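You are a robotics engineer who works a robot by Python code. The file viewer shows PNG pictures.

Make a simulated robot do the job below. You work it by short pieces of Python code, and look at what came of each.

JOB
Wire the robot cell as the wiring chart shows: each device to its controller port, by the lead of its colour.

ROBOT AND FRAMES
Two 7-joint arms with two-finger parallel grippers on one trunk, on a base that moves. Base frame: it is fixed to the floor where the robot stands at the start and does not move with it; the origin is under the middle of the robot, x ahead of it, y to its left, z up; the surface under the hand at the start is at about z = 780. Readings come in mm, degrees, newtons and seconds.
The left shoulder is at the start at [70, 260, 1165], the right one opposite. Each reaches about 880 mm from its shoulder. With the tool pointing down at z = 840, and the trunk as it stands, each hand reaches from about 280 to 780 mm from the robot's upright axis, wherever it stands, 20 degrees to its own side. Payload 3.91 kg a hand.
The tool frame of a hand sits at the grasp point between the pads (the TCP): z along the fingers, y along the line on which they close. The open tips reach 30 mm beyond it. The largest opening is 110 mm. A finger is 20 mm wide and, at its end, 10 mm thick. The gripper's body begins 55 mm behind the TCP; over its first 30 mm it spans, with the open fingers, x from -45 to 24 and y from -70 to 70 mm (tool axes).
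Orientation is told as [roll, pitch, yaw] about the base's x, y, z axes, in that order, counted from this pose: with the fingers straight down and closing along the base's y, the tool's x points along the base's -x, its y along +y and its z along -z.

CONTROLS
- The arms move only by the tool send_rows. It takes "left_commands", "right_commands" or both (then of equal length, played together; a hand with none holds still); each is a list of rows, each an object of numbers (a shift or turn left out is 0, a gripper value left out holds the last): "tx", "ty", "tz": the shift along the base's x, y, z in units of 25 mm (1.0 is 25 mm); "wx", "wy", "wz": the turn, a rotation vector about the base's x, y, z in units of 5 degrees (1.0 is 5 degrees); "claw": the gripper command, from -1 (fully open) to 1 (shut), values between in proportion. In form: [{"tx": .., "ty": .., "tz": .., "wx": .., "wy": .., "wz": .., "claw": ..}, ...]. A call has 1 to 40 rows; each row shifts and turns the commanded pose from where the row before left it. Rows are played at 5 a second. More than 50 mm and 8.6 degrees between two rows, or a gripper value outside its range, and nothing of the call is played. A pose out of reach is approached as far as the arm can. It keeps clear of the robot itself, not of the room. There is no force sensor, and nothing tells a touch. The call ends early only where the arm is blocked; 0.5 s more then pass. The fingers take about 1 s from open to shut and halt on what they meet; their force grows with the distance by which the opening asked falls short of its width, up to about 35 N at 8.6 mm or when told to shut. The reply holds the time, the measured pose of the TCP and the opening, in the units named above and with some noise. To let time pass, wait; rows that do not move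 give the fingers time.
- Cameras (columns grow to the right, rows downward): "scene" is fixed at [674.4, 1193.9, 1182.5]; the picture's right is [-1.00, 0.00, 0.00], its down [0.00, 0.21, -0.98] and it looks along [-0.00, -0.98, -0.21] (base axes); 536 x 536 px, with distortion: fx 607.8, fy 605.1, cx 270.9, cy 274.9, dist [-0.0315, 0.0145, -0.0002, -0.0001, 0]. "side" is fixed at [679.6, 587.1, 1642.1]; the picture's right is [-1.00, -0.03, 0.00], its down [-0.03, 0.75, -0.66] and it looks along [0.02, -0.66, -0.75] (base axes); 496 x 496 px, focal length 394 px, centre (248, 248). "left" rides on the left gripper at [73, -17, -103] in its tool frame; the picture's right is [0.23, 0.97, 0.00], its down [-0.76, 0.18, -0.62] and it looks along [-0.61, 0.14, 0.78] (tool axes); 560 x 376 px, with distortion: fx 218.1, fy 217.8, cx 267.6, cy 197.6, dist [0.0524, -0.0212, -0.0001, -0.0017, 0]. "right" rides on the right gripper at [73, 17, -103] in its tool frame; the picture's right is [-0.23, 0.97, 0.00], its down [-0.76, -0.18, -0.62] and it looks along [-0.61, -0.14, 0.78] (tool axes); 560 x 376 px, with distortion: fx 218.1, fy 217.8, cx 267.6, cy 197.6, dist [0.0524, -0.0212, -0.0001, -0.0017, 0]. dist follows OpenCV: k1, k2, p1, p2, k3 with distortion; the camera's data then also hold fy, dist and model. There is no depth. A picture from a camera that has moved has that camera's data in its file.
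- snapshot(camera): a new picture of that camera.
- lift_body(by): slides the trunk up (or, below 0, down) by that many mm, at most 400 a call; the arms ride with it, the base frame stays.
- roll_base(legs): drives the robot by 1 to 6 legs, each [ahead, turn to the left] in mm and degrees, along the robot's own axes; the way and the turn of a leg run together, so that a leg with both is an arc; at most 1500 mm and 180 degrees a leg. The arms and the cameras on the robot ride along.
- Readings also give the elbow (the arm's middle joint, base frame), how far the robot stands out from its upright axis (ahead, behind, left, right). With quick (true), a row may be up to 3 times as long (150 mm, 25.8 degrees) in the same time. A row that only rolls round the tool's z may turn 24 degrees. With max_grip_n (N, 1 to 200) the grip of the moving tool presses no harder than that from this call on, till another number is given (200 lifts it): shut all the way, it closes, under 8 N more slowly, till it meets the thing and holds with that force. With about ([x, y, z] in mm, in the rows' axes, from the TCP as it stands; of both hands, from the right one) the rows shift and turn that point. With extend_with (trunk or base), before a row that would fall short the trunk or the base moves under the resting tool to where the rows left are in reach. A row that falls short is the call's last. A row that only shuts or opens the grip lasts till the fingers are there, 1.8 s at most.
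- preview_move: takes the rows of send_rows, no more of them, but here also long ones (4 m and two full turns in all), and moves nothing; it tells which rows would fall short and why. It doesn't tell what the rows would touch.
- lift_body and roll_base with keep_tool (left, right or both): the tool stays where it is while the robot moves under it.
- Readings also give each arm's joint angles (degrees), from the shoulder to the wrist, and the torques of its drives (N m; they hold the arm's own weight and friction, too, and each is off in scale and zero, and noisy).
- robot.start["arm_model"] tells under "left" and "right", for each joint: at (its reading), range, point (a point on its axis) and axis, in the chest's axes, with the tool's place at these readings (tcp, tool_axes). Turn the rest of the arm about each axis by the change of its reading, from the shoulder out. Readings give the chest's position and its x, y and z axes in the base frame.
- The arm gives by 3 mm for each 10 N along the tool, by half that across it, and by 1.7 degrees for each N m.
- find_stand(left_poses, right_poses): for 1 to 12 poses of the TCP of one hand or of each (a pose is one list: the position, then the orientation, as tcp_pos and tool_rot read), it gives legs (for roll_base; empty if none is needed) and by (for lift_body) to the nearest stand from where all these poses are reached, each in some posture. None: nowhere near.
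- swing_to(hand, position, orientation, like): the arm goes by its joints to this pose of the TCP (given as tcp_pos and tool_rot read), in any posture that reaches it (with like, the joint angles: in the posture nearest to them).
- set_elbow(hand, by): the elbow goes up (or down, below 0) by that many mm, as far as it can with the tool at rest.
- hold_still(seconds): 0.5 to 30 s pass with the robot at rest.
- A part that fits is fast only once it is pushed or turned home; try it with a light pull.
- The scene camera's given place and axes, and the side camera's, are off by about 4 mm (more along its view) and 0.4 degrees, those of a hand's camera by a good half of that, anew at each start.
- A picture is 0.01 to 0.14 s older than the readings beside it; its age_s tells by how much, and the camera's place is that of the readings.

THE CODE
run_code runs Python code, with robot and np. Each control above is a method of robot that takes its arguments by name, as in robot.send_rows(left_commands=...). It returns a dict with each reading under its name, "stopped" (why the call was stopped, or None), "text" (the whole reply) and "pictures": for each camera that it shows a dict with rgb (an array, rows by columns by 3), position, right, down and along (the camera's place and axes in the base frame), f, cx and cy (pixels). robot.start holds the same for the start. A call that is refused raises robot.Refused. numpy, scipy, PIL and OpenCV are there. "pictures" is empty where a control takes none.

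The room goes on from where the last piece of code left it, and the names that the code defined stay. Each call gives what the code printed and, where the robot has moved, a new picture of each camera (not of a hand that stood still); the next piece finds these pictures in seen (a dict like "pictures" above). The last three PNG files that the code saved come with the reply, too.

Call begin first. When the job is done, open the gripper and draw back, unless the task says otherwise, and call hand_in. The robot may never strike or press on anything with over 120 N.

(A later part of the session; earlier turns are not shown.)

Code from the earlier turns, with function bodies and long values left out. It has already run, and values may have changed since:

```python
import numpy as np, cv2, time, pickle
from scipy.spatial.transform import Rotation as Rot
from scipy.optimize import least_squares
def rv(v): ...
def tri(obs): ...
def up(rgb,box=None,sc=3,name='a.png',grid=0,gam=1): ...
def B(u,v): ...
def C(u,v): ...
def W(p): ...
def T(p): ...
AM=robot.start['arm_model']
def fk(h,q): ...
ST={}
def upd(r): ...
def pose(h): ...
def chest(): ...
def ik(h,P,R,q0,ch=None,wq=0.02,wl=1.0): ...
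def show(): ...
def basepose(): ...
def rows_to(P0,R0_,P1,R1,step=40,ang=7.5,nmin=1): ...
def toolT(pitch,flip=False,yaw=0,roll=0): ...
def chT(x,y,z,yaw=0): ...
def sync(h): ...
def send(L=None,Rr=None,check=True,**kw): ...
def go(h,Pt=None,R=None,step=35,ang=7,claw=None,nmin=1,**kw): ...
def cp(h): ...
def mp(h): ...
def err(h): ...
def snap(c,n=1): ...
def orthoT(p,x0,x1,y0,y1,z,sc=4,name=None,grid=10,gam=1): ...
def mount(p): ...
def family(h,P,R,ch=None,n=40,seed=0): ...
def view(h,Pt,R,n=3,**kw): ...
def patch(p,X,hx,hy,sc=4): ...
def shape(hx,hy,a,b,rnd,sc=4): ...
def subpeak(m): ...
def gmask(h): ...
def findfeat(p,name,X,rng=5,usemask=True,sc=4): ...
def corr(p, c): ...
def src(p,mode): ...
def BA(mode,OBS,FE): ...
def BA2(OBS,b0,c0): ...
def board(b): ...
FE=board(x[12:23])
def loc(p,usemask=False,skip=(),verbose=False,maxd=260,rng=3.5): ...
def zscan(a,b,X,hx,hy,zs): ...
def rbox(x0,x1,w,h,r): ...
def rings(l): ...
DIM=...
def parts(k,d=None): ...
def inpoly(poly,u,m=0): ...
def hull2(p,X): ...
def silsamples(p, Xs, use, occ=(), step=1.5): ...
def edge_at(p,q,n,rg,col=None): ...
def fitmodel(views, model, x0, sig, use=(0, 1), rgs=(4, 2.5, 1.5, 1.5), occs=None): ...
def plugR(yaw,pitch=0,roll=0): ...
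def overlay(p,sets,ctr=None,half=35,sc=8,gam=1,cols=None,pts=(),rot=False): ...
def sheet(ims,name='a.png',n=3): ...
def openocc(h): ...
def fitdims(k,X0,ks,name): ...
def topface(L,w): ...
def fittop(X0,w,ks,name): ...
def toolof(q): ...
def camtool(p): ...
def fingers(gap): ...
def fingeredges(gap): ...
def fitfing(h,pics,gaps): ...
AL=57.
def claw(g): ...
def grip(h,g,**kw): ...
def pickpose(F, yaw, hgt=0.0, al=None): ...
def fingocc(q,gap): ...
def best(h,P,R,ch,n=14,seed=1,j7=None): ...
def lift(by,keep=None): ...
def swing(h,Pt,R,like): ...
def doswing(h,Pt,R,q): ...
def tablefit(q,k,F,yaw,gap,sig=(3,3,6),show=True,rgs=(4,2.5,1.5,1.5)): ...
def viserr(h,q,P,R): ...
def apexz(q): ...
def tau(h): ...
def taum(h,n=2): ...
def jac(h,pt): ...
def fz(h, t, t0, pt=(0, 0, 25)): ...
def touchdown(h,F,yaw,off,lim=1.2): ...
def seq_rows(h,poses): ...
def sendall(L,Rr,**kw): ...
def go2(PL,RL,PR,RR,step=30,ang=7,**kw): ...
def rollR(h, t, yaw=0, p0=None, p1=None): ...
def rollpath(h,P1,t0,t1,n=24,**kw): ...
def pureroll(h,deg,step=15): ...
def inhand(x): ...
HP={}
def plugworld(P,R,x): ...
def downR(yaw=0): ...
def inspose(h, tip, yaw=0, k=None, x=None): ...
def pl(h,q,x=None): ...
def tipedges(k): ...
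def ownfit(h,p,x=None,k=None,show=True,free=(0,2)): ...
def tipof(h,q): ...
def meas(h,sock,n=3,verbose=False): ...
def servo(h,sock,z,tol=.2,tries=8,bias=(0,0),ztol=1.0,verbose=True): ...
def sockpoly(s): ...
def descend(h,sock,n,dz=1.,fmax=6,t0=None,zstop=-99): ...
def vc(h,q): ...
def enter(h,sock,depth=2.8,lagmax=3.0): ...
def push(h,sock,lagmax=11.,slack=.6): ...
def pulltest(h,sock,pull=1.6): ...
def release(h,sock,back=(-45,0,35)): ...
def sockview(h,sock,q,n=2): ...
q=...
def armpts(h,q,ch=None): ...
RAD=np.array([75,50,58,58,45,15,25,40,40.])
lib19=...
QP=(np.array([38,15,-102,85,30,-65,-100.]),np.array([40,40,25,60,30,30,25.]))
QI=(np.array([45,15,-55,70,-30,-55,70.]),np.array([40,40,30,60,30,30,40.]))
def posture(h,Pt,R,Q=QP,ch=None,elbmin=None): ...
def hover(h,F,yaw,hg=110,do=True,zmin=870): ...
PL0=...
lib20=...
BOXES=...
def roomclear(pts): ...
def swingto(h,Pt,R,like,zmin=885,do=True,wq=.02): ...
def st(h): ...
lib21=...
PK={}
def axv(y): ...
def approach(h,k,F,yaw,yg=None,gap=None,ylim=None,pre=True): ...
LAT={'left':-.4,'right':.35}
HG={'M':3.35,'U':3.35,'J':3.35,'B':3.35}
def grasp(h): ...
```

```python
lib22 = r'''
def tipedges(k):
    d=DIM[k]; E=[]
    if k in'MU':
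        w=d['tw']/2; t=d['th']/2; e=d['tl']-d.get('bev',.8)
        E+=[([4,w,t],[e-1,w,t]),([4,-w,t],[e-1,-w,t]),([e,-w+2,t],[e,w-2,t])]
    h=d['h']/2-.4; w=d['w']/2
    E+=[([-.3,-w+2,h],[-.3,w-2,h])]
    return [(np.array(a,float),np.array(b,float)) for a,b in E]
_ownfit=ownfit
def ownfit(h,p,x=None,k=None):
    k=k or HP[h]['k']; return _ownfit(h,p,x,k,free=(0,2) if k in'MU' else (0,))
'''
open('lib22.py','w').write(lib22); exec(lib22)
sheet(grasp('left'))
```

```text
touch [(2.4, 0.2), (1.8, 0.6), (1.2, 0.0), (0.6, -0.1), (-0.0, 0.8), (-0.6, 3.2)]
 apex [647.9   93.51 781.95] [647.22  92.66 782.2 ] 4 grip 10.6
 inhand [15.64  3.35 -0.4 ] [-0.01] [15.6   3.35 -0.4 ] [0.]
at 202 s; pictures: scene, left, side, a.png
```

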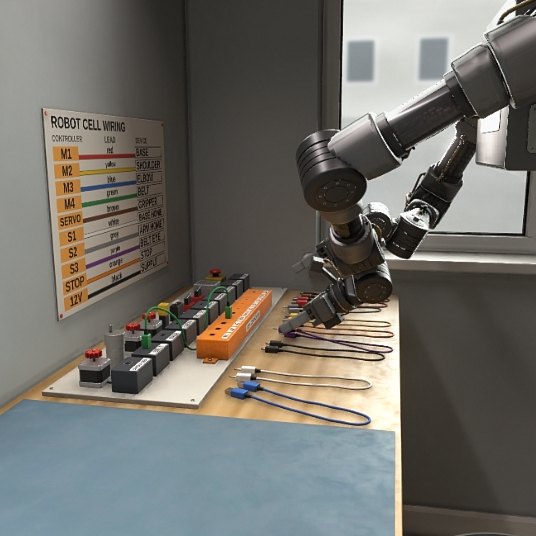

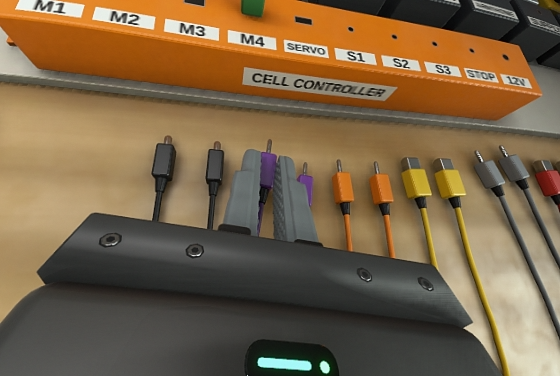

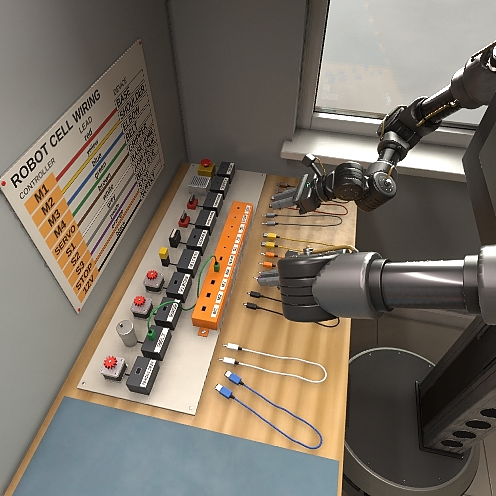

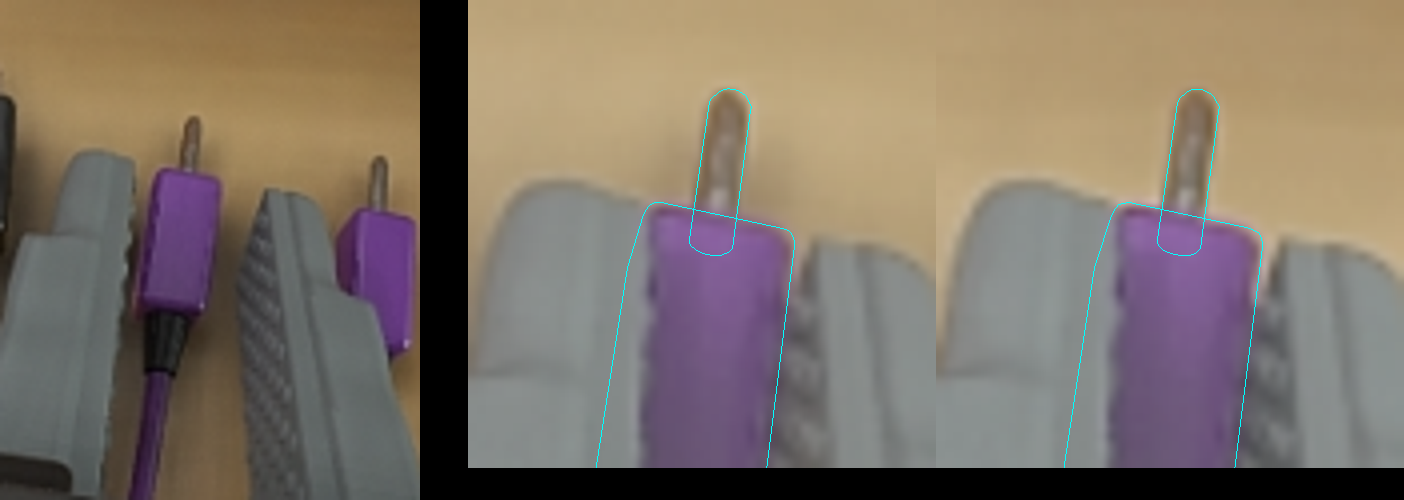

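```python
DIM['J'].update(w=11.2)
go('left',cp('left')+[-10,0,35],step=20); go('left',[565,285,870],toolT(AL,True,0),step=25); st('left')
P,R=pickpose([659,57],-12,90); go('right',P,R,claw=claw(32)); st('right')
q=loc(snap('right',3)); ql=loc(snap('left',3))
sheet([np.array(orthoT(v,600,700,-10,130,789.5,5,None)) for v in(q,ql)])
```

```text
left cmd [565. 285. 870.] q [  68.   16. -137.  116.  -30.  -98.  -16.] elb [ 543.  473. 1169.] grip 10.6 ch 1329 room 397 arms 210
Traceback (most recent call last):
  File "code53", line 4, in <module>
    P,R=pickpose([659,57],-12,90); go('right',P,R,claw=claw(32)); st('right')
                                   ~~^^^^^^^^^^^^^^^^^^^^^^^^^^^
RuntimeError: PREVIEW: right hand would fall short: row 2, 3, 4, 5 (row 2: joint 5, 7 at its end (1 is at the shoulder); short by 35.0 mm and 2.0 degrees; another posture of the arm reaches the last pose; with extend_with the robot looks for a place from which the rows are in reach)
at 205 s; pictures: scene, left, side
```

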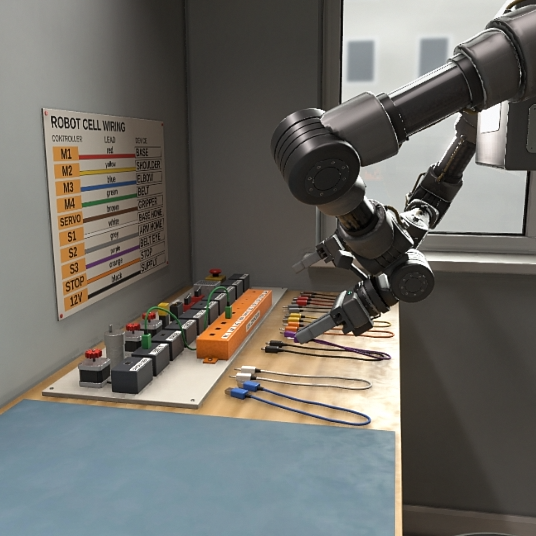

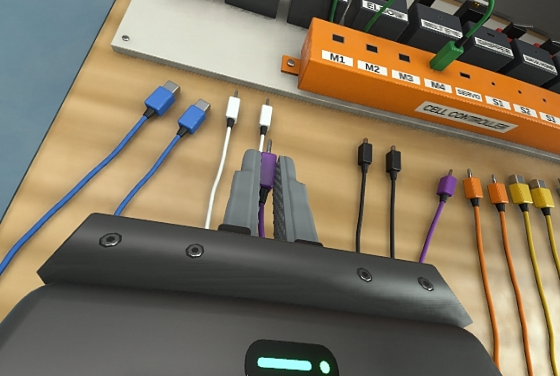

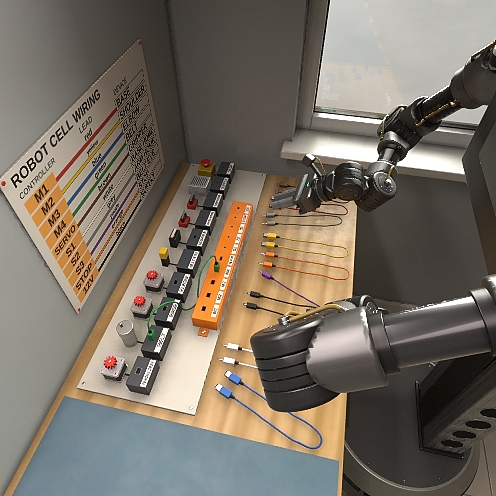

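```python
ql=loc(snap('left',3))
x,e,im=tablefit(ql,'J',[660,54],-25,10.6,sig=(5,5,10)); print(x,e); sheet([im,np.array(orthoT(ql,560,700,-10,190,787,4,None))],'a.png',2)
hover('right',[661,52],-18,95)
```

```text
[658.81  53.96 -23.06] 0.45959693868777146
swing right [  59.   10. -121.  101.   23. -106.  -72.] ikerr 0.0 low 837 overboard 999 gap 42 room 92
Traceback (most recent call last):
  File "code54", line 4, in <module>
    hover('right',[661,52],-18,95)
    ~~~~~^^^^^^^^^^^^^^^^^^^^^^^^^
RuntimeError: swing not clear
at 205 s; pictures: a.png
```

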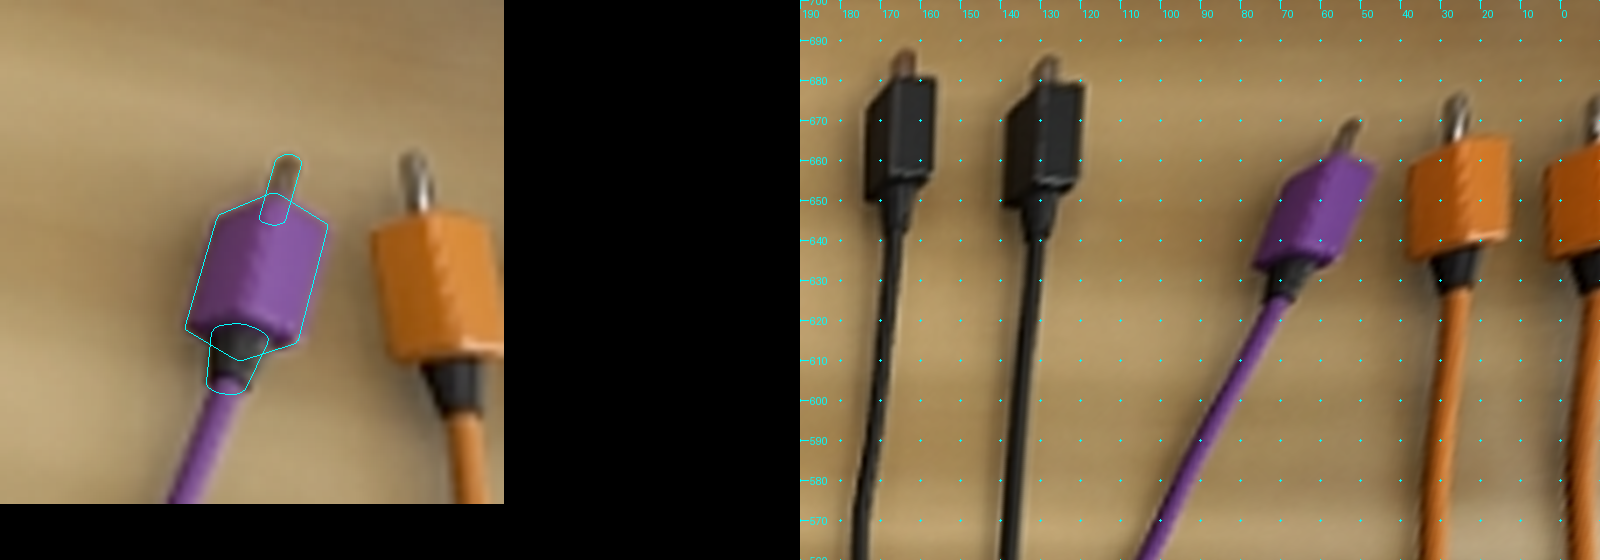

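```python
upd(robot.set_elbow(hand='right',by=110)); st('right')
sheet(approach('right','J',[658.8,54],-23,ylim=(-17,17)))
```

```text
right cmd [ 636. -107.  914.] q [  38.   37. -102.  114.   84.  -64. -156.] elb [ 404. -331. 1071.] grip 22.8 ch 1329 room 116 arms 209
Traceback (most recent call last):
  File "code55", line 3, in <module>
    sheet(approach('right','J',[658.8,54],-23,ylim=(-17,17)))
          ~~~~~~~~^^^^^^^^^^^^^^^^^^^^^^^^^^^^^^^^^^^^^^^^^^
RuntimeError: PREVIEW: right hand would fall short: row 2, 3, 4, 5, 6, 7 (row 2: joint 5, 7 at its end (1 is at the shoulder); short by 22.0 mm and 2.0 degrees; another posture of the arm reaches the last pose; with extend_with the robot looks for a place from which the rows are in reach)
at 206 s; pictures: scene, side
```

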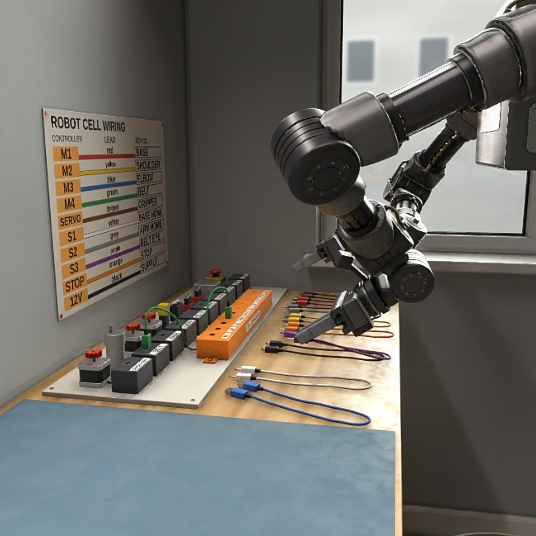

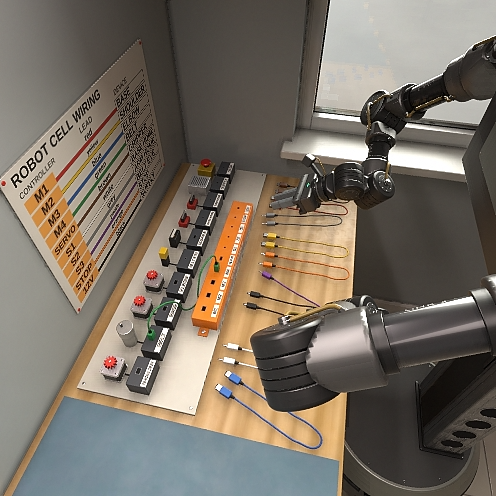

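```python
lift(30,'both')
QP=(np.array([55,15,-120,90,0,-80,-65.]),np.array([40,40,25,60,30,25,30.]))
def posture(h,Pt,R,Q=None,ch=None,elbmin=None,_p=posture): return _p(h,Pt,R,Q or QP,ch,elbmin)
for hg in(100,120,140): hover('right',[659,53],-17,hg,do=False)
```

```text
swing right [  55.   11. -115.   98.    5. -102.  -60.] ikerr 0.0 low 839 overboard 999 gap 48 room 114
swing right [  56.   12. -113.  102.    5. -104.  -62.] ikerr 0.0 low 849 overboard 999 gap 55 room 114
swing right [  57.   13. -111.  105.    5. -106.  -64.] ikerr 0.0 low 858 overboard 999 gap 64 room 114
at 207 s; pictures: scene, side
```

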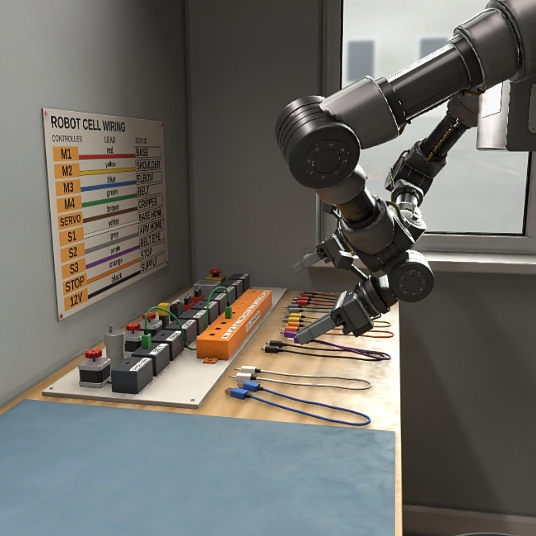

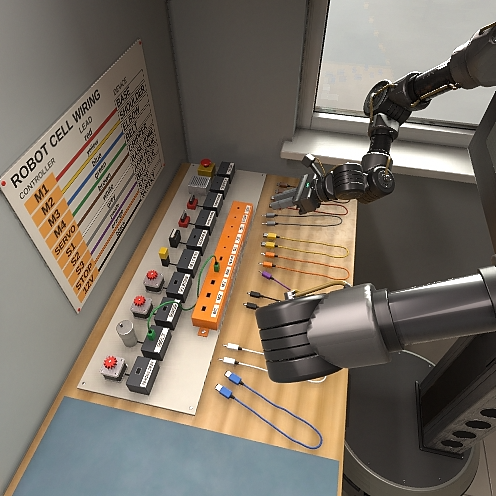

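```python
hover('right',[659,53],-17,120,zmin=845)
sheet(approach('right','J',[658.8,54],-23,ylim=(-17,17)))
```

```text
swing right [  56.   12. -113.  102.    5. -104.  -62.] ikerr 0.0 low 849 overboard 999 gap 55 room 114
right cmd [626.  63. 924.] q [  56.   12. -113.  102.    5. -104.  -62.] elb [ 518. -178. 1139.] grip 22.8 ch 1358 room 225 arms 55
 fit 45 [657.35  55.11 -21.99] 0.41 ng 9 viserr [ 2.54  0.86 -3.11]
 fit 20 [657.12  54.39 -21.45] 0.53 ng 7 viserr [-0.54  0.48 -2.9 ]
right cmd [628.  67. 824.] q [  51.    6. -121.   83.    5.  -92.  -53.] elb [ 496. -141. 1106.] grip 22.9 ch 1358 room 259 arms 24
at 213 s; pictures: scene, right, side, a.png
```

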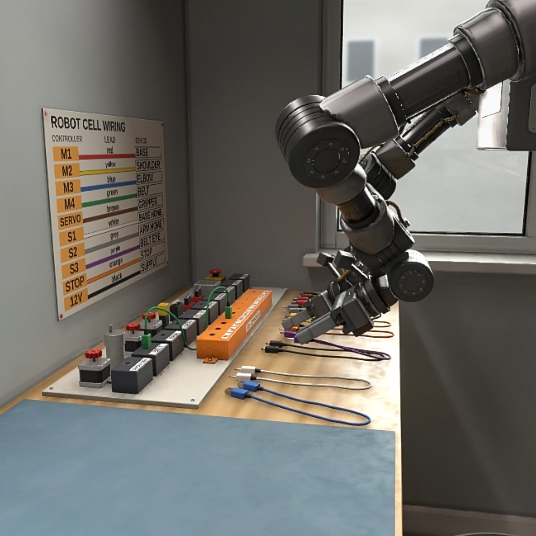

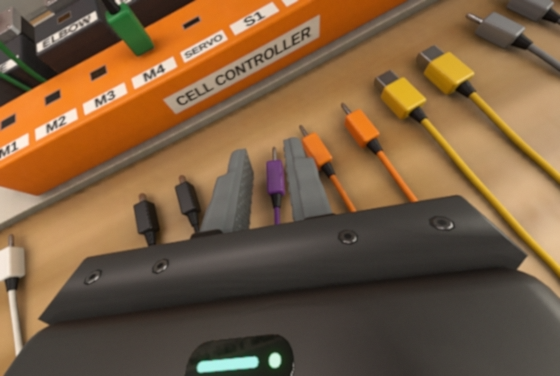

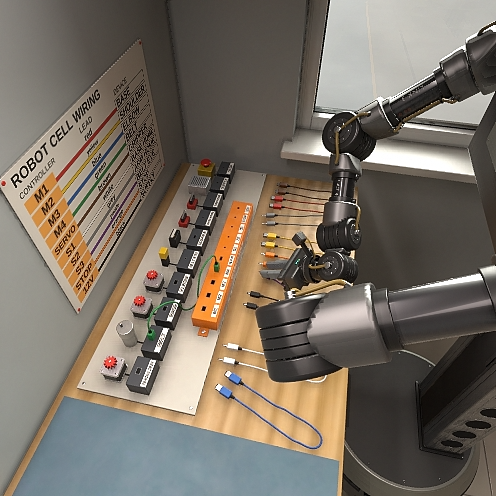

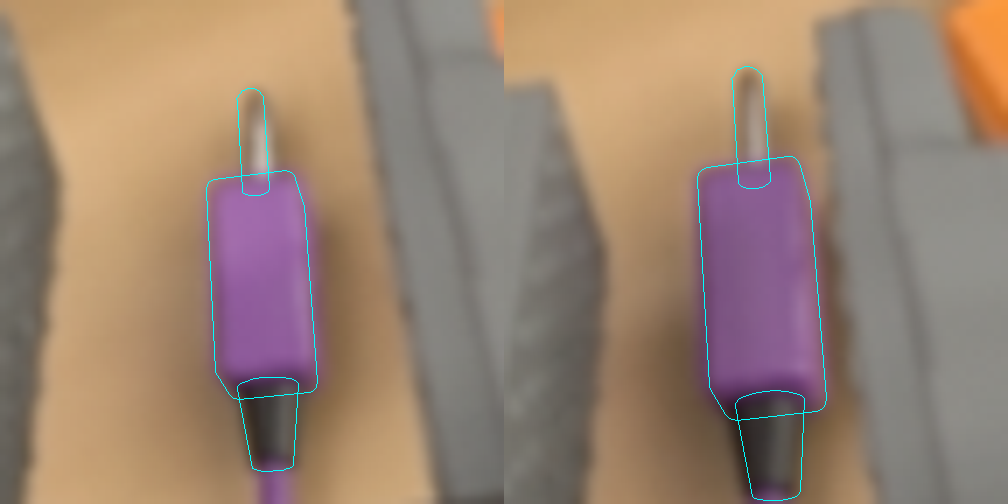

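```python
sheet(grasp('right'))
```

```text
touch [(2.4, -0.5), (1.8, 0.2), (1.2, 0.6), (0.6, 0.9), (-0.0, 4.5)]
 apex [645.17  60.7  782.24] [645.33  61.9  782.14] 3 grip 10.8
 inhand [13.1   3.35  0.35] [0.01] [12.99  3.35  0.35] [0.01]
at 219 s; pictures: scene, right, side, a.png
```

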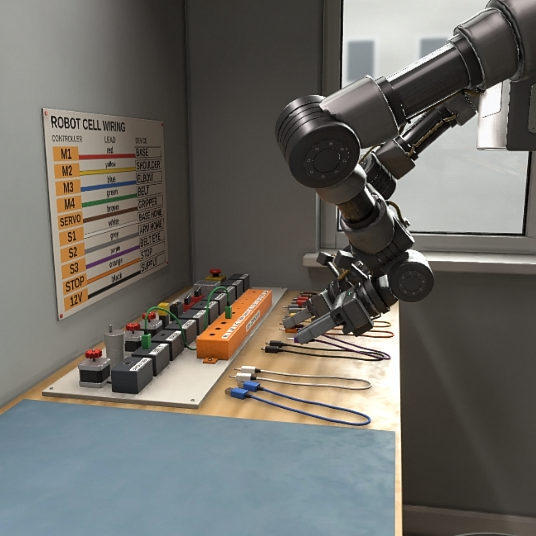

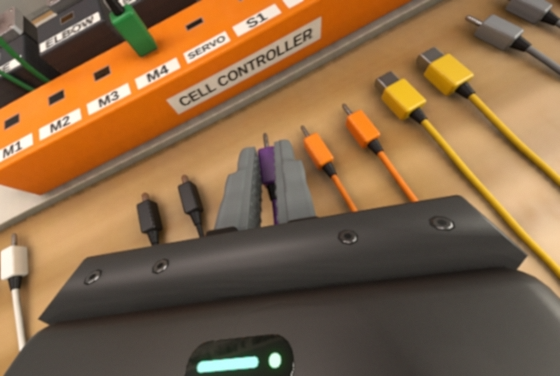

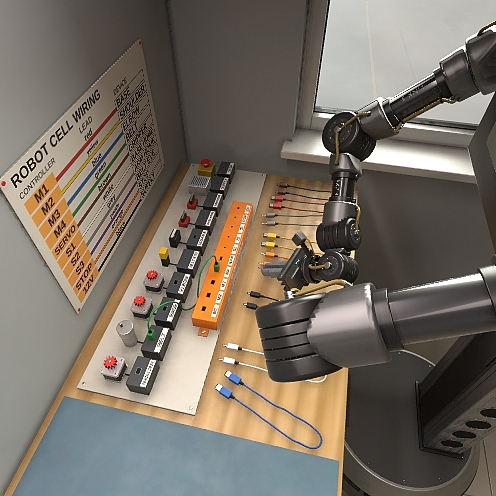

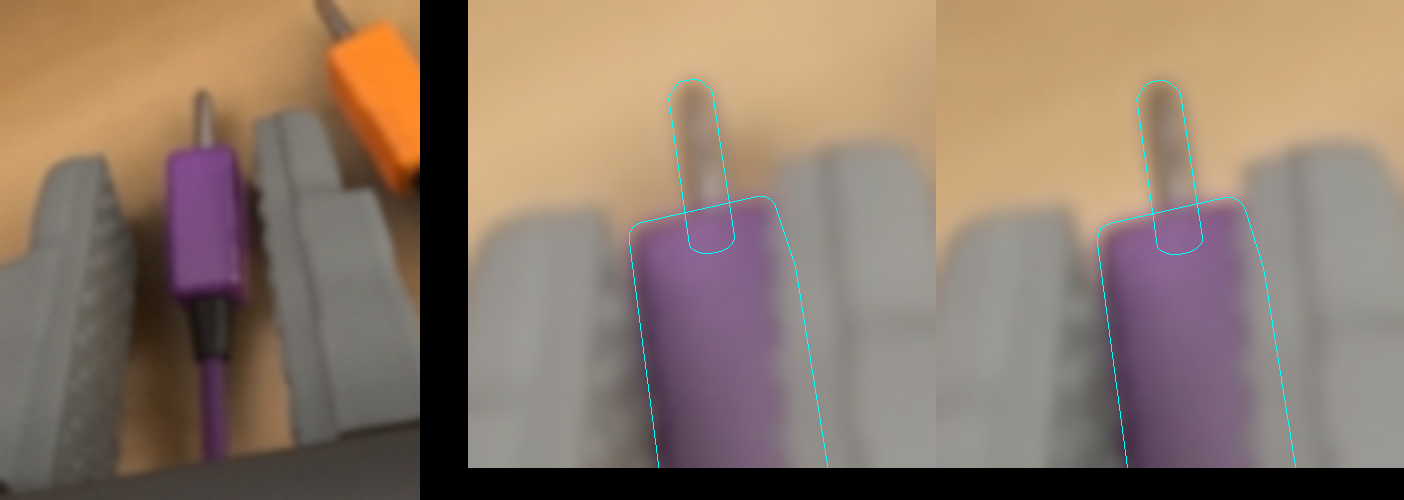

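```python
BACK=15.3
go2([600,275,930],toolT(50,True),[620,55,910],toolT(50,True,-8)); st('left'); st('right')
go2([670,250,1000],toolT(40,True),[670,10,1000],toolT(40,True)); st('left'); st('right')
sendall(pureroll('left',-90),pureroll('right',90)); st('left'); st('right')
sendall(pureroll('left',-90),pureroll('right',90)); st('left'); st('right')
```

```text
left cmd [600. 275. 930.] q [  63.   27. -114.  118.  -32.  -88.  -37.] elb [ 514.  537. 1188.] grip 10.6 ch 1358 room 377 arms 27
right cmd [620.  55. 910.] q [  53.   18. -107.  106.   -2.  -94.  -66.] elb [ 503. -218. 1131.] grip 10.8 ch 1358 room 198 arms 27
left cmd [ 670.  250. 1000.] q [  21.   13.  -35.  115.  -27.  -91. -117.] elb [ 364.  459. 1019.] grip 10.6 ch 1359 room 310 arms 49
right cmd [ 670.   10. 1000.] q [  23.   18.  -45.  116.   -4.  -92. -128.] elb [ 379. -224. 1030.] grip 10.8 ch 1359 room 147 arms 49
left cmd [ 670.  250. 1000.] q [ 26.  19. -51. 115.  10. -91. -46.] elb [ 384.  489. 1037.] grip 10.6 ch 1359 room 310 arms 123
right cmd [ 670.   10. 1000.] q [ 29.  21. -60. 116.  26. -92. -54.] elb [ 404. -241. 1050.] grip 10.8 ch 1359 room 149 arms 123
left cmd [ 670.  250. 1000.] q [ 32.  21. -65. 114.  38. -92.  29.] elb [ 413.  501. 1058.] grip 10.6 ch 1358 room 310 arms 49
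right cmd [ 670.   10. 1000.] q [ 37.  22. -74. 114.  53. -94.  22.] elb [ 438. -244. 1075.] grip 10.8 ch 1358 room 167 arms 49
at 227 s; pictures: scene, right, left, side
```

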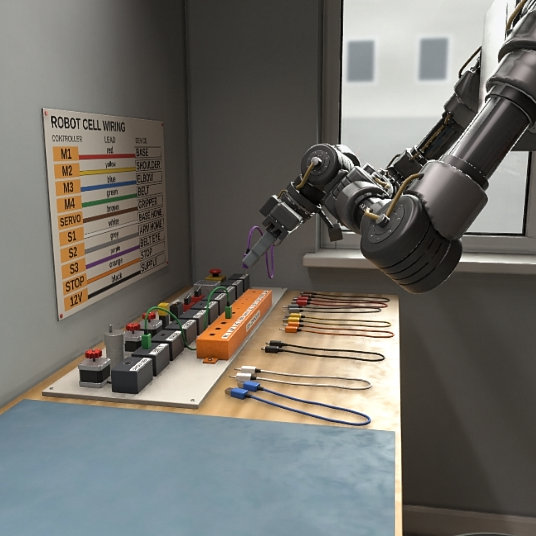

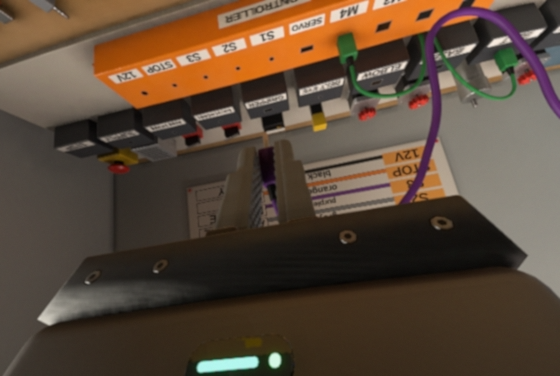

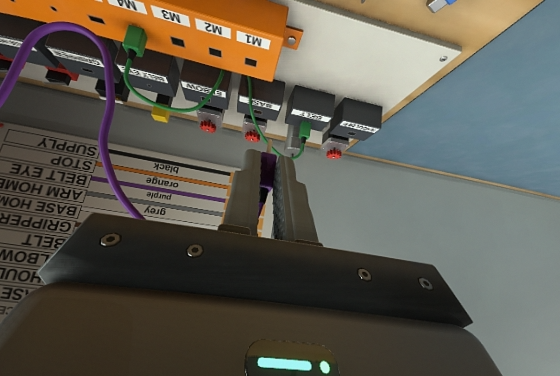

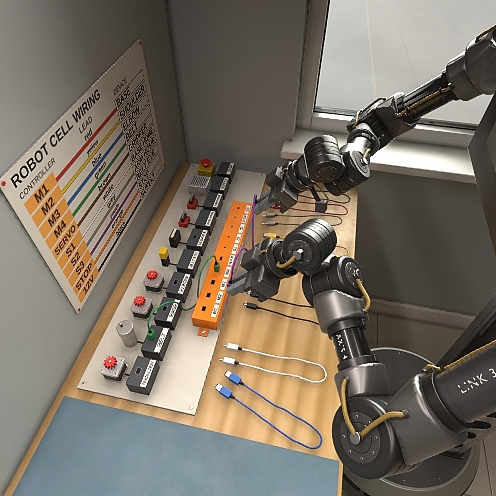

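```python
PL,RL=inspose('left',[790,170,950]); PR,RR=inspose('right',[770,-60,950])
go2(PL,RL,PR,RR); st('left'); st('right')
lift(-120,'both'); st('left'); st('right')
PL,RL=inspose('left',FE['BELTEYE']+[0,0,110]); PR,RR=inspose('right',[800,-130,945])
go2(PL,RL,PR,RR); st('left'); st('right')
PL,RL=inspose('left',FE['BELTEYE']+[0,0,30]); PR,RR=inspose('right',[795,-125,880])
go2(PL,RL,PR,RR,step=15); st('left'); st('right')
d,rot,q=meas('left','BELTEYE',verbose=True); print(d,rot)
```

```text
left cmd [769. 170. 999.] q [ 35.  -4. -44.  84.  31. -88.  13.] elb [ 442.  347. 1062.] grip 10.6 ch 1358 room 214 arms 41
right cmd [749. -60. 997.] q [ 25.   5. -28. 100.  48. -91. -20.] elb [ 398. -147. 1028.] grip 10.8 ch 1358 room 207 arms 41
left cmd [769. 170. 999.] q [ 39.  -2. -46.  89.  31. -95.  15.] elb [ 461.  355. 1033.] grip 10.6 ch 1313 room 216 arms 39
right cmd [749. -60. 997.] q [  31.   10.  -35.  104.   50. -100.  -14.] elb [ 428. -178. 1005.] grip 10.8 ch 1313 room 168 arms 39
left cmd [840.  83. 988.] q [ 51. -13. -40.  58. -10. -80.  51.] elb [ 506.  288. 1100.] grip 10.6 ch 1311 room 145 arms 39
right cmd [ 779. -130.  992.] q [ 30.   5. -15.  98.  47. -95. -31.] elb [ 428. -153. 1000.] grip 10.8 ch 1311 room 187 arms 39
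left cmd [840.  83. 908.] q [ 50. -14. -46.  45.  -9. -66.  55.] elb [ 500.  282. 1093.] grip 10.6 ch 1309 room 145 arms 39
right cmd [ 774. -125.  927.] q [ 24.  -4.  -5.  93.  43. -83. -38.] elb [ 396. -102.  979.] grip 10.8 ch 1309 room 203 arms 39
loc [-1.79  0.23 -1.16  0.01 -0.02 -0.04] [('BASE', 0.03), ('ELBOW', 0.15), ('L_BELTEYE', 0.23), ('GRIPPER', 0.02), ('L_GRIPPER', 0.06), ('BASEHOME', 0.02)]
[-2.33 -2.07 29.  ] [ 0.06  0.1  -0.13]
at 235 s; pictures: scene, right, left, side
```

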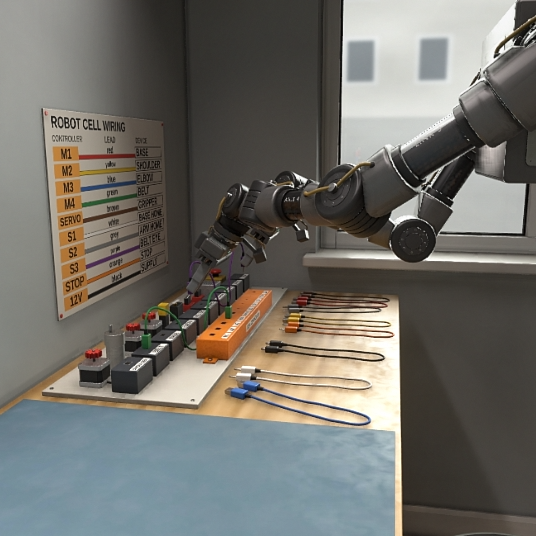

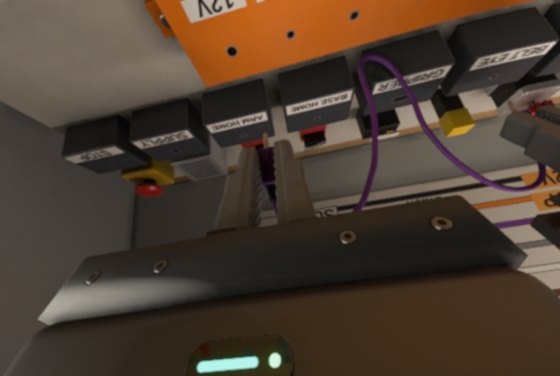

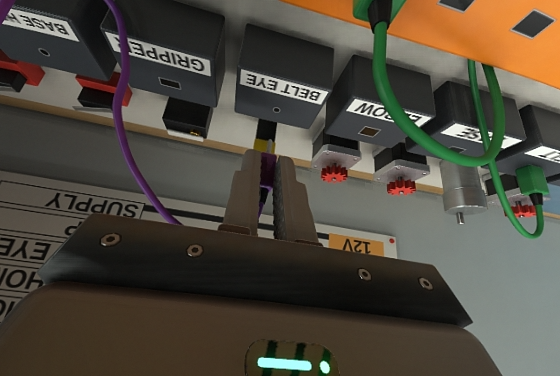

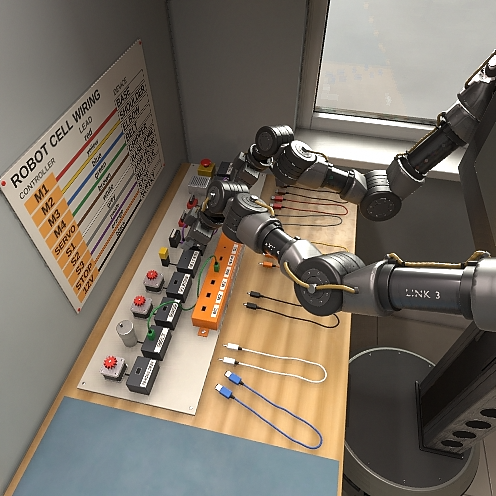

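```python
lib23 = r'''
def plug(h,sock,bias=(0,0),z0=3.,tol=.3,lagmax=11.):
    servo(h,sock,10,tol=1.,ztol=3,tries=3,bias=bias,verbose=False)
    d,q=servo(h,sock,z0,tol=tol,bias=bias,tries=7); ims=[sockview(h,sock,q)]
    if np.abs(d[:2]-bias).max()>.7: print('not lined up'); sheet(ims); return False
    ok,d,q=enter(h,sock); ims.append(sockview(h,sock,q))
    if ok:
        ok,d,q,lag=push(h,sock,lagmax); ims.append(sockview(h,sock,q,1))
        if ok: ok,q=pulltest(h,sock)
        else: go(h,cp(h)+[0,0,max(0,lag-1)],step=3,check=False)
    else: go(h,cp(h)+[0,0,2],check=False)
    print(sock,'seated' if ok else 'NOT seated',ST[h+'_finger_gap']); sheet(ims); return ok
'''
open('lib23.py','w').write(lib23); exec(lib23)
ok=plug('left','BELTEYE')
```

```text
servo [-0.91 -0.41 10.64] [ 0.04  0.11 -0.11] 6
 servo [-0.03  0.54  2.73] [ 0.05  0.06 -0.08] 4
 servo [0.19 0.14 2.66] [ 0.05  0.06 -0.09] 4
 enter (0.4 0.1 2.4|0.7) (0.6 -0.2 1.1|0.5) (-0.1 -0.6 -0.2|0.2) (-0.1 -0.7 -0.5|0.9) (0.2 -0.8 -1.7|0.7) (0.2 -0.1 -2.7|0.7) (0.2 -0.2 -2.7|1.6) (0.2 -0.2 -2.7|2.6) (0.2 -0.2 -4.2|2.1)
 push (0.2 -0.2 -5.3|2.5) (0.2 -0.2 -7.1|2.2) (0.2 -0.2 -8.3|2.5) (0.2 -0.2 -8.7|3.5) (0.3 -0.1 -9.6|4.1) (0.3 -0.1 -9.7|5.5) (0.2 -0.2 -10.2|6.5) (0.3 -0.2 -13.0|5.2) (0.3 -0.2 -14.2|5.5) (0.3 -0.1 -14.5|6.7) (0.4 -0.1 -14.5|8.1)
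 pull: depth 14.53 14.52 14.51  force -4.6 [  0.24  -0.1  -14.51]
BELTEYE seated 10.6
at 248 s; pictures: scene, left, side, a.png
```

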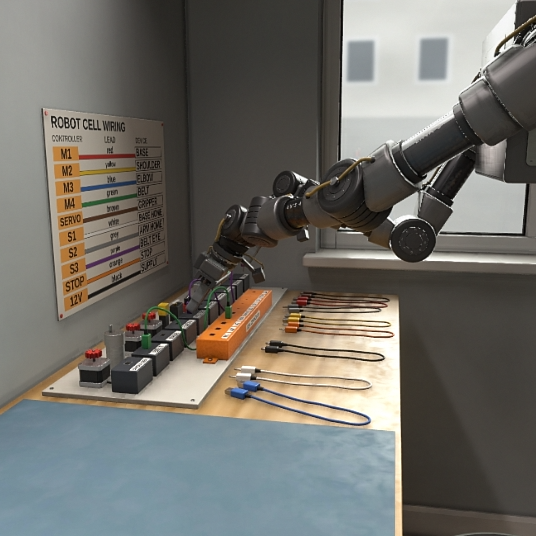

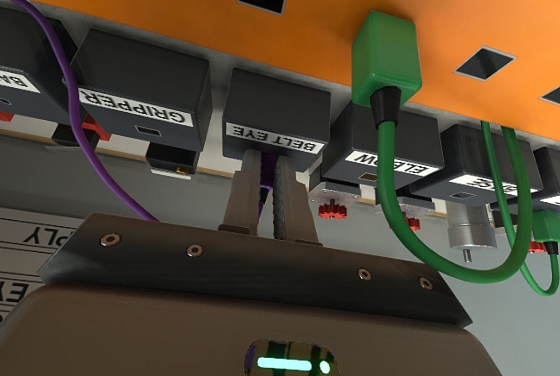

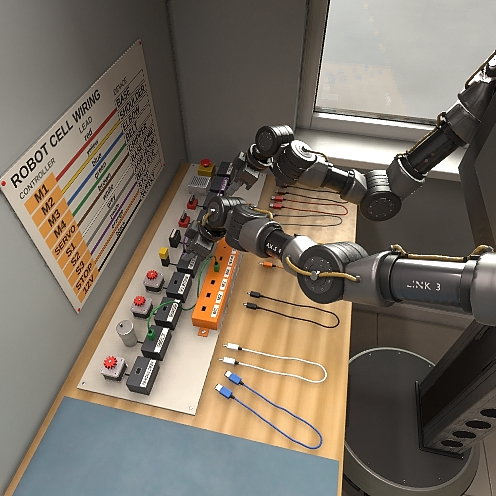

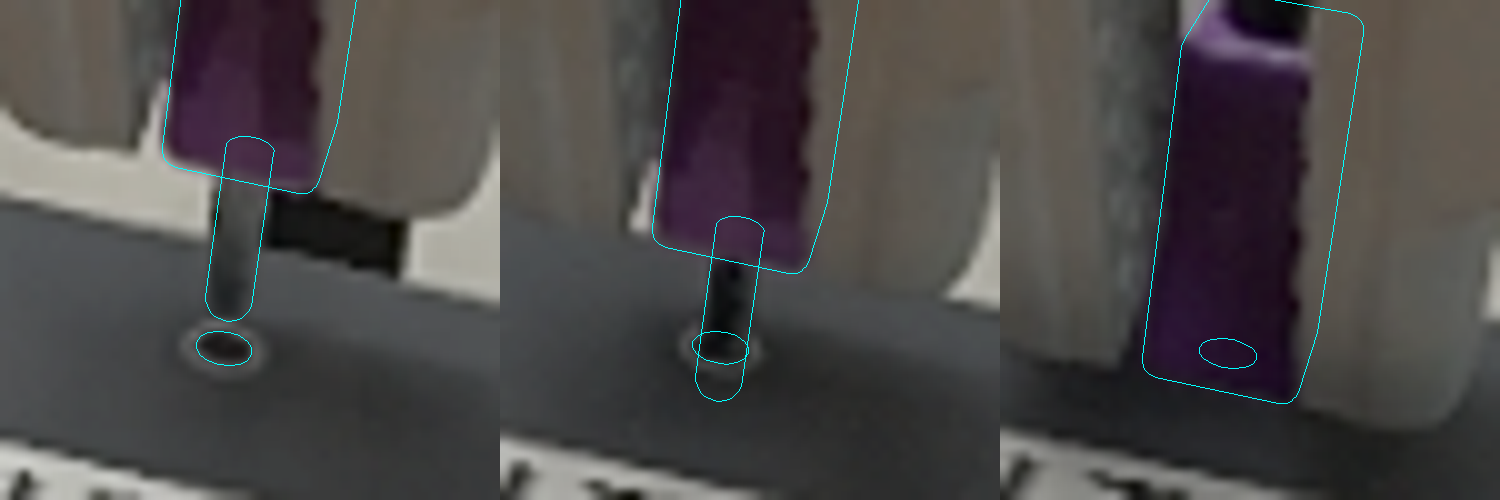

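```python
release('left','BELTEYE',back=(-20,0,55)); go('left',[740,230,990],step=25); st('left')
PR,RR=inspose('right',FE['S3']+[10,0,45]); go('right',PR,RR,step=15); st('right')
ok=plug('right','S3')
```

```text
left cmd [740. 230. 990.] q [ 28.  -1. -23. 102. -20. -98.  42.] elb [413. 372. 991.] grip 18.8 ch 1311 room 245 arms 170
right cmd [758. -56. 921.] q [ 24.  -2. -22.  94.  51. -83. -30.] elb [ 389. -106.  976.] grip 10.8 ch 1310 room 221 arms 108
 servo [ 0.63 -0.59 10.08] [-0.11  0.03  0.12] 10
 servo [-0.67  0.81  3.06] [-0.09  0.1   0.15] 10
 servo [-0.1  -0.69  2.51] [-0.08  0.08  0.16] 10
 servo [0.3  0.16 2.68] [-0.12  0.16  0.15] 10
 enter (0.6 0.0 1.4|-0.3) (0.9 0.0 0.1|-0.6) (1.0 0.1 -1.1|-0.8) (1.0 0.2 -1.1|0.2) (1.1 0.1 -1.8|0.4) (0.3 -0.3 -3.3|-0.0)
 push (0.3 -0.2 -4.3|0.4) (0.3 -0.2 -4.8|1.4) (0.3 -0.2 -6.6|1.1) (0.3 -0.2 -7.4|1.8) (0.3 -0.2 -8.2|2.4) (0.3 -0.2 -8.6|3.5) (0.3 -0.2 -9.3|4.3) (0.3 -0.2 -9.7|5.3) (0.3 -0.2 -10.5|6.1) (0.3 -0.2 -13.6|4.5) (0.3 -0.2 -14.6|5.1) (0.3 -0.2 -14.6|6.5) (0.3 -0.2 -14.6|8.0)
 pull: depth 14.58 14.58 14.54  force -0.3 [  0.18  -0.23 -14.54]
S3 seated 10.8
at 268 s; pictures: scene, right, left, side, a.png
```

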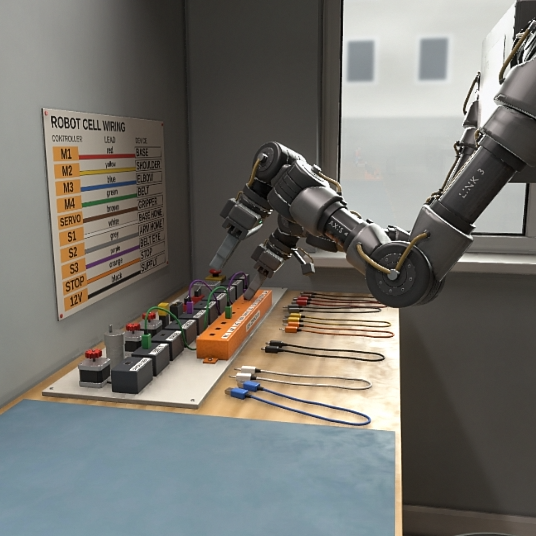

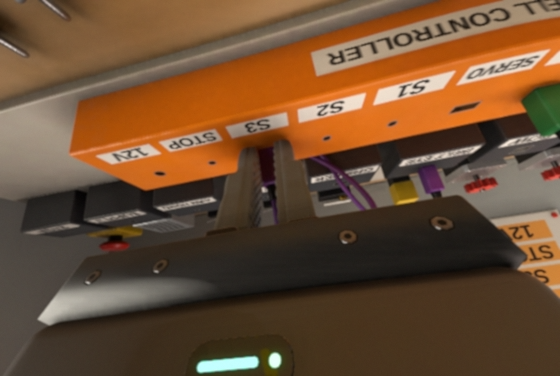

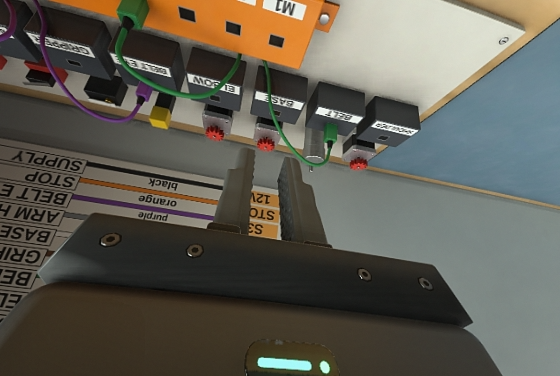

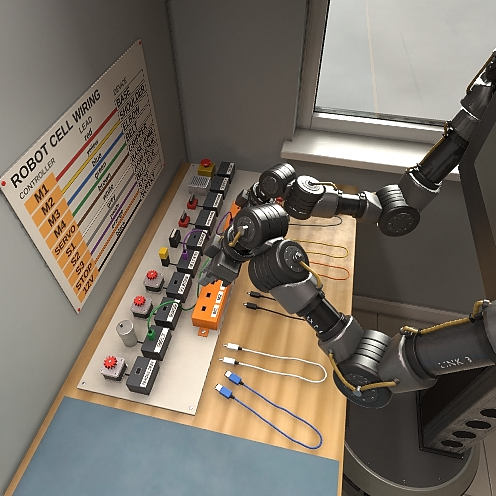

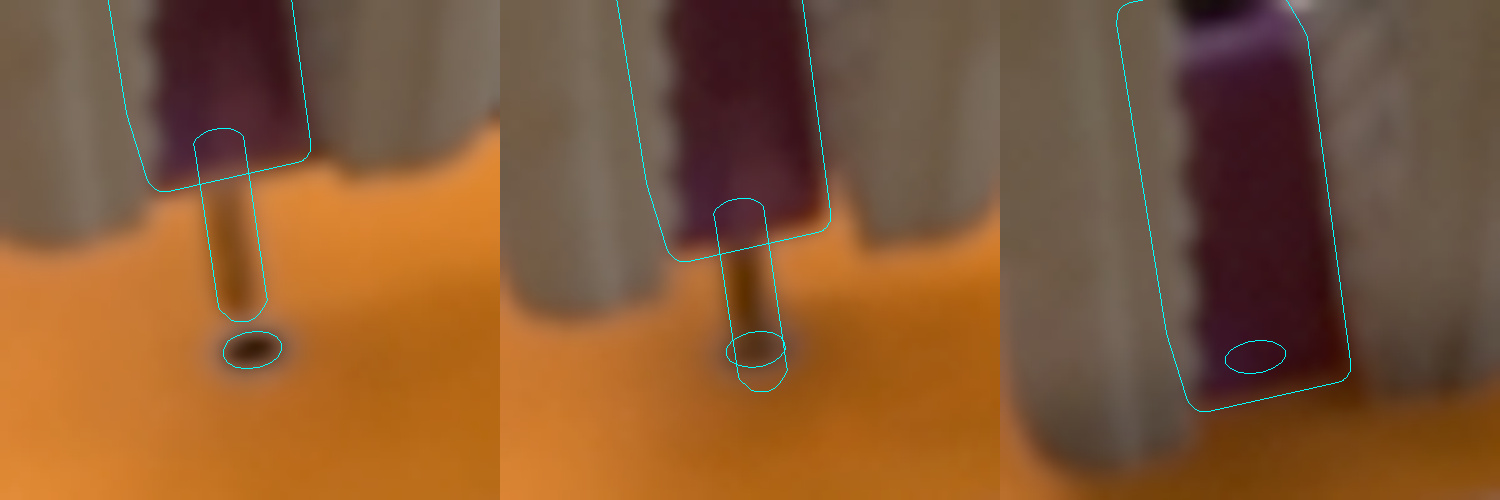

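```python
release('right','S3',back=(-35,0,55)); go('right',[700,-70,990],step=25); st('right')
HG['J']=3.6
def rate(h,Pt,R,Q,ch):
    q,e,el=posture(h,Pt,R,Q,ch); rg=np.array(AM[h]['range'])
    m=np.minimum(q-rg[:,0],rg[:,1]-q); m[1]=q[1]+16; m[3]=min(m[3],q[3]-20)
    return (m.min() if e<.5 else -99), q
TASK={'white':('S1','BASEHOME'),'black':('12V','SUPPLY'),'orange':('cSTOP','dSTOP'),'grey':('S2','ARMHOME'),'brown':('SERVO','GRIPPER'),'yellow':('SHOULDER','M2'),'red':('BASE','M1'),'blue':('ELBOW','M3')}
t0=time.time()
stands=[(150,130,30),(150,130,15),(150,130,0),(150,130,-15),(150,130,-30),(150,20,0),(150,20,-15),(150,20,-30)]
print(stands)
for c,(a,b) in PL0.items():
    if c not in TASK: continue
    o=[]
    for s_ in stands:
        ch=chT(s_[0],s_[1],1340,s_[2]); r_=[]
        for h,F in(('left',a),('right',b)):
            P,R=pickpose(F[:2],F[2],10); r_.append(rate(h,P,R,QP,ch)[0])
        o.append('%4d/%4d'%tuple(r_))
    print('pick',c.ljust(7),*o)
for c,(a,b) in TASK.items():
    o=[]
    for s_ in stands:
        ch=chT(s_[0],s_[1],1270,s_[2]); r_=[]
        for h,so in(('left',a),('right',b)):
            P,R=inspose(h,FE[so]+[0,0,10]); r_.append(rate(h,P,R,QI,ch)[0])
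        o.append('%4d/%4d'%tuple(r_))
    print('plug',c.ljust(7),*o)
print(time.time()-t0)
```

```text
right cmd [700. -70. 990.] q [  20.    9.  -22.  116.   16. -101.    8.] elb [ 369. -177.  968.] grip 18.7 ch 1310 room 152 arms 113
[(150, 130, 30), (150, 130, 15), (150, 130, 0), (150, 130, -15), (150, 130, -30), (150, 20, 0), (150, 20, -15), (150, 20, -30)]
pick black      3/  11    9/  20    8/  16   11/   5   13/  -5   13/   2    4/ -99   11/ -99
pick orange   -99/  10  -99/  10    4/  12   17/  13   14/  10   15/  12   15/   7   11/   2
pick yellow   -99/  10  -99/   7  -99/  14    8/  13   19/  14    8/   6   21/  12   15/   7
pick grey     -99/ -99  -99/ -99  -99/   4  -99/   7    0/  14  -99/   1    4/   1   13/   1
pick red      -99/ -99  -99/ -99  -99/   1  -99/   1  -99/  10  -99/   1   -4/   1   13/   1
pick brown    -99/ -99  -99/ -99  -99/   1  -99/   1  -99/   4  -99/   1  -99/   1    2/   1
pick white     12/  20   14/  11   13/  -3    1/ -99   10/ -99   14/ -99  -99/ -99    1/ -99
pick blue      14/   5   14/ -99   14/ -99   19/ -99  -99/ -99   14/ -99   15/ -99  -99/ -99
plug white    -99/  26  -99/  17    3/  26   18/  15   14/ -99   14/  22   19/   4   15/ -99
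plug black    -99/  20  -99/  20  -99/  28   -2/  27   15/ -99   -3/  29   12/  20   14/ -99
plug orange   -99/  18  -99/  18  -99/  27    3/  16   18/ -99    2/  32   17/  20   14/ -99
plug grey     -99/  39  -99/  25   -1/  25   13/  23   14/ -99   11/  28   19/  12   14/ -99
plug brown    -99/  14  -99/  28    8/  25   19/   7   14/ -99   17/  14   20/ -99   17/ -99
plug yellow   -99/  14   21/  20   24/  10   23/  -5   38/ -99   28/  -4   33/ -99   30/ -99
plug red      -99/  14    6/  19   23/   5   27/ -99   13/ -99   24/ -99   18/ -99   28/ -99
plug blue     -99/  15   -4/  20   15/  13   26/   0   23/ -99   27/   1   27/ -99   14/ -99
48.94236350059509
at 274 s; pictures: scene, right, side
```

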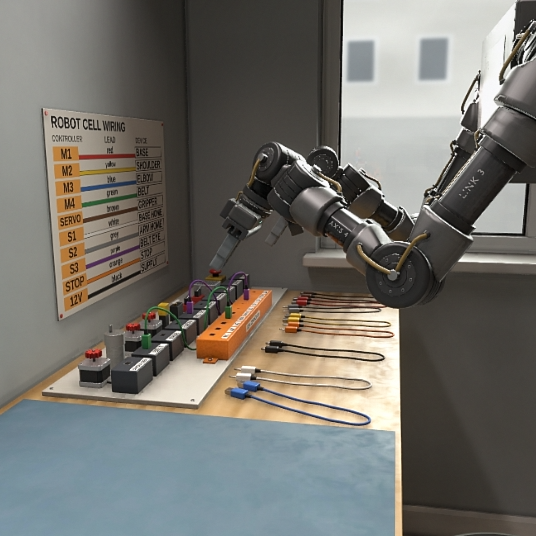

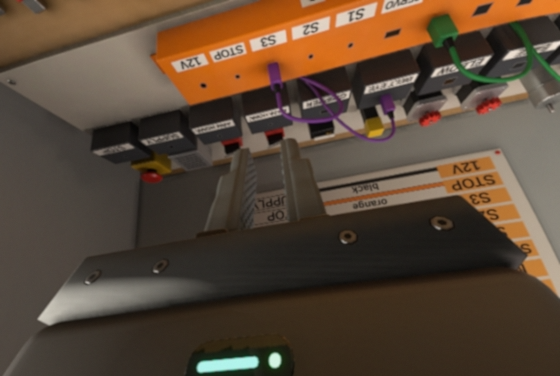

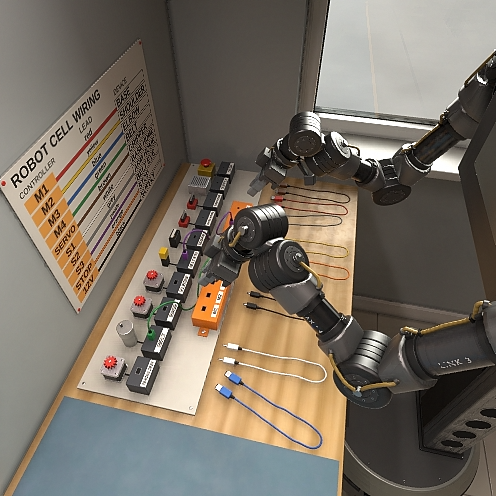

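```python
def roll(legs):
    r=upd(robot.roll_base(legs=legs)); sync('left'); sync('right'); print('base',np.round(basepose(),1),r['stopped'])
    if r['stopped']: raise RuntimeError(r['text'])
lift(30); roll([[0,33]]); st('left'); st('right')
hover('left',[640,620],10,130,do=False,zmin=845); hover('right',[674,330],-10,130,do=False,zmin=845)
```

```text
base [140.2 131.2  33.7] None
left cmd [ 587.  542. 1019.] q [ 28.  -1. -24. 101. -20. -98.  42.] elb [ 235.  482. 1021.] grip 18.8 ch 1339 room 388 arms 113
right cmd [ 718.  271. 1018.] q [  21.    9.  -23.  116.   17. -101.    8.] elb [502.  -1. 998.] grip 18.7 ch 1339 room 257 arms 113
swing left [  76.   28. -125.   89.   10.  -37.  -79.] ikerr 0.0 low 902 overboard 999 gap 47 room 300
swing right [  48.   11.  -89.   91.   -0. -114.  -63.] ikerr 7.1 low 899 overboard 979 gap 11 room 257
at 277 s; pictures: scene, right, left, side
```

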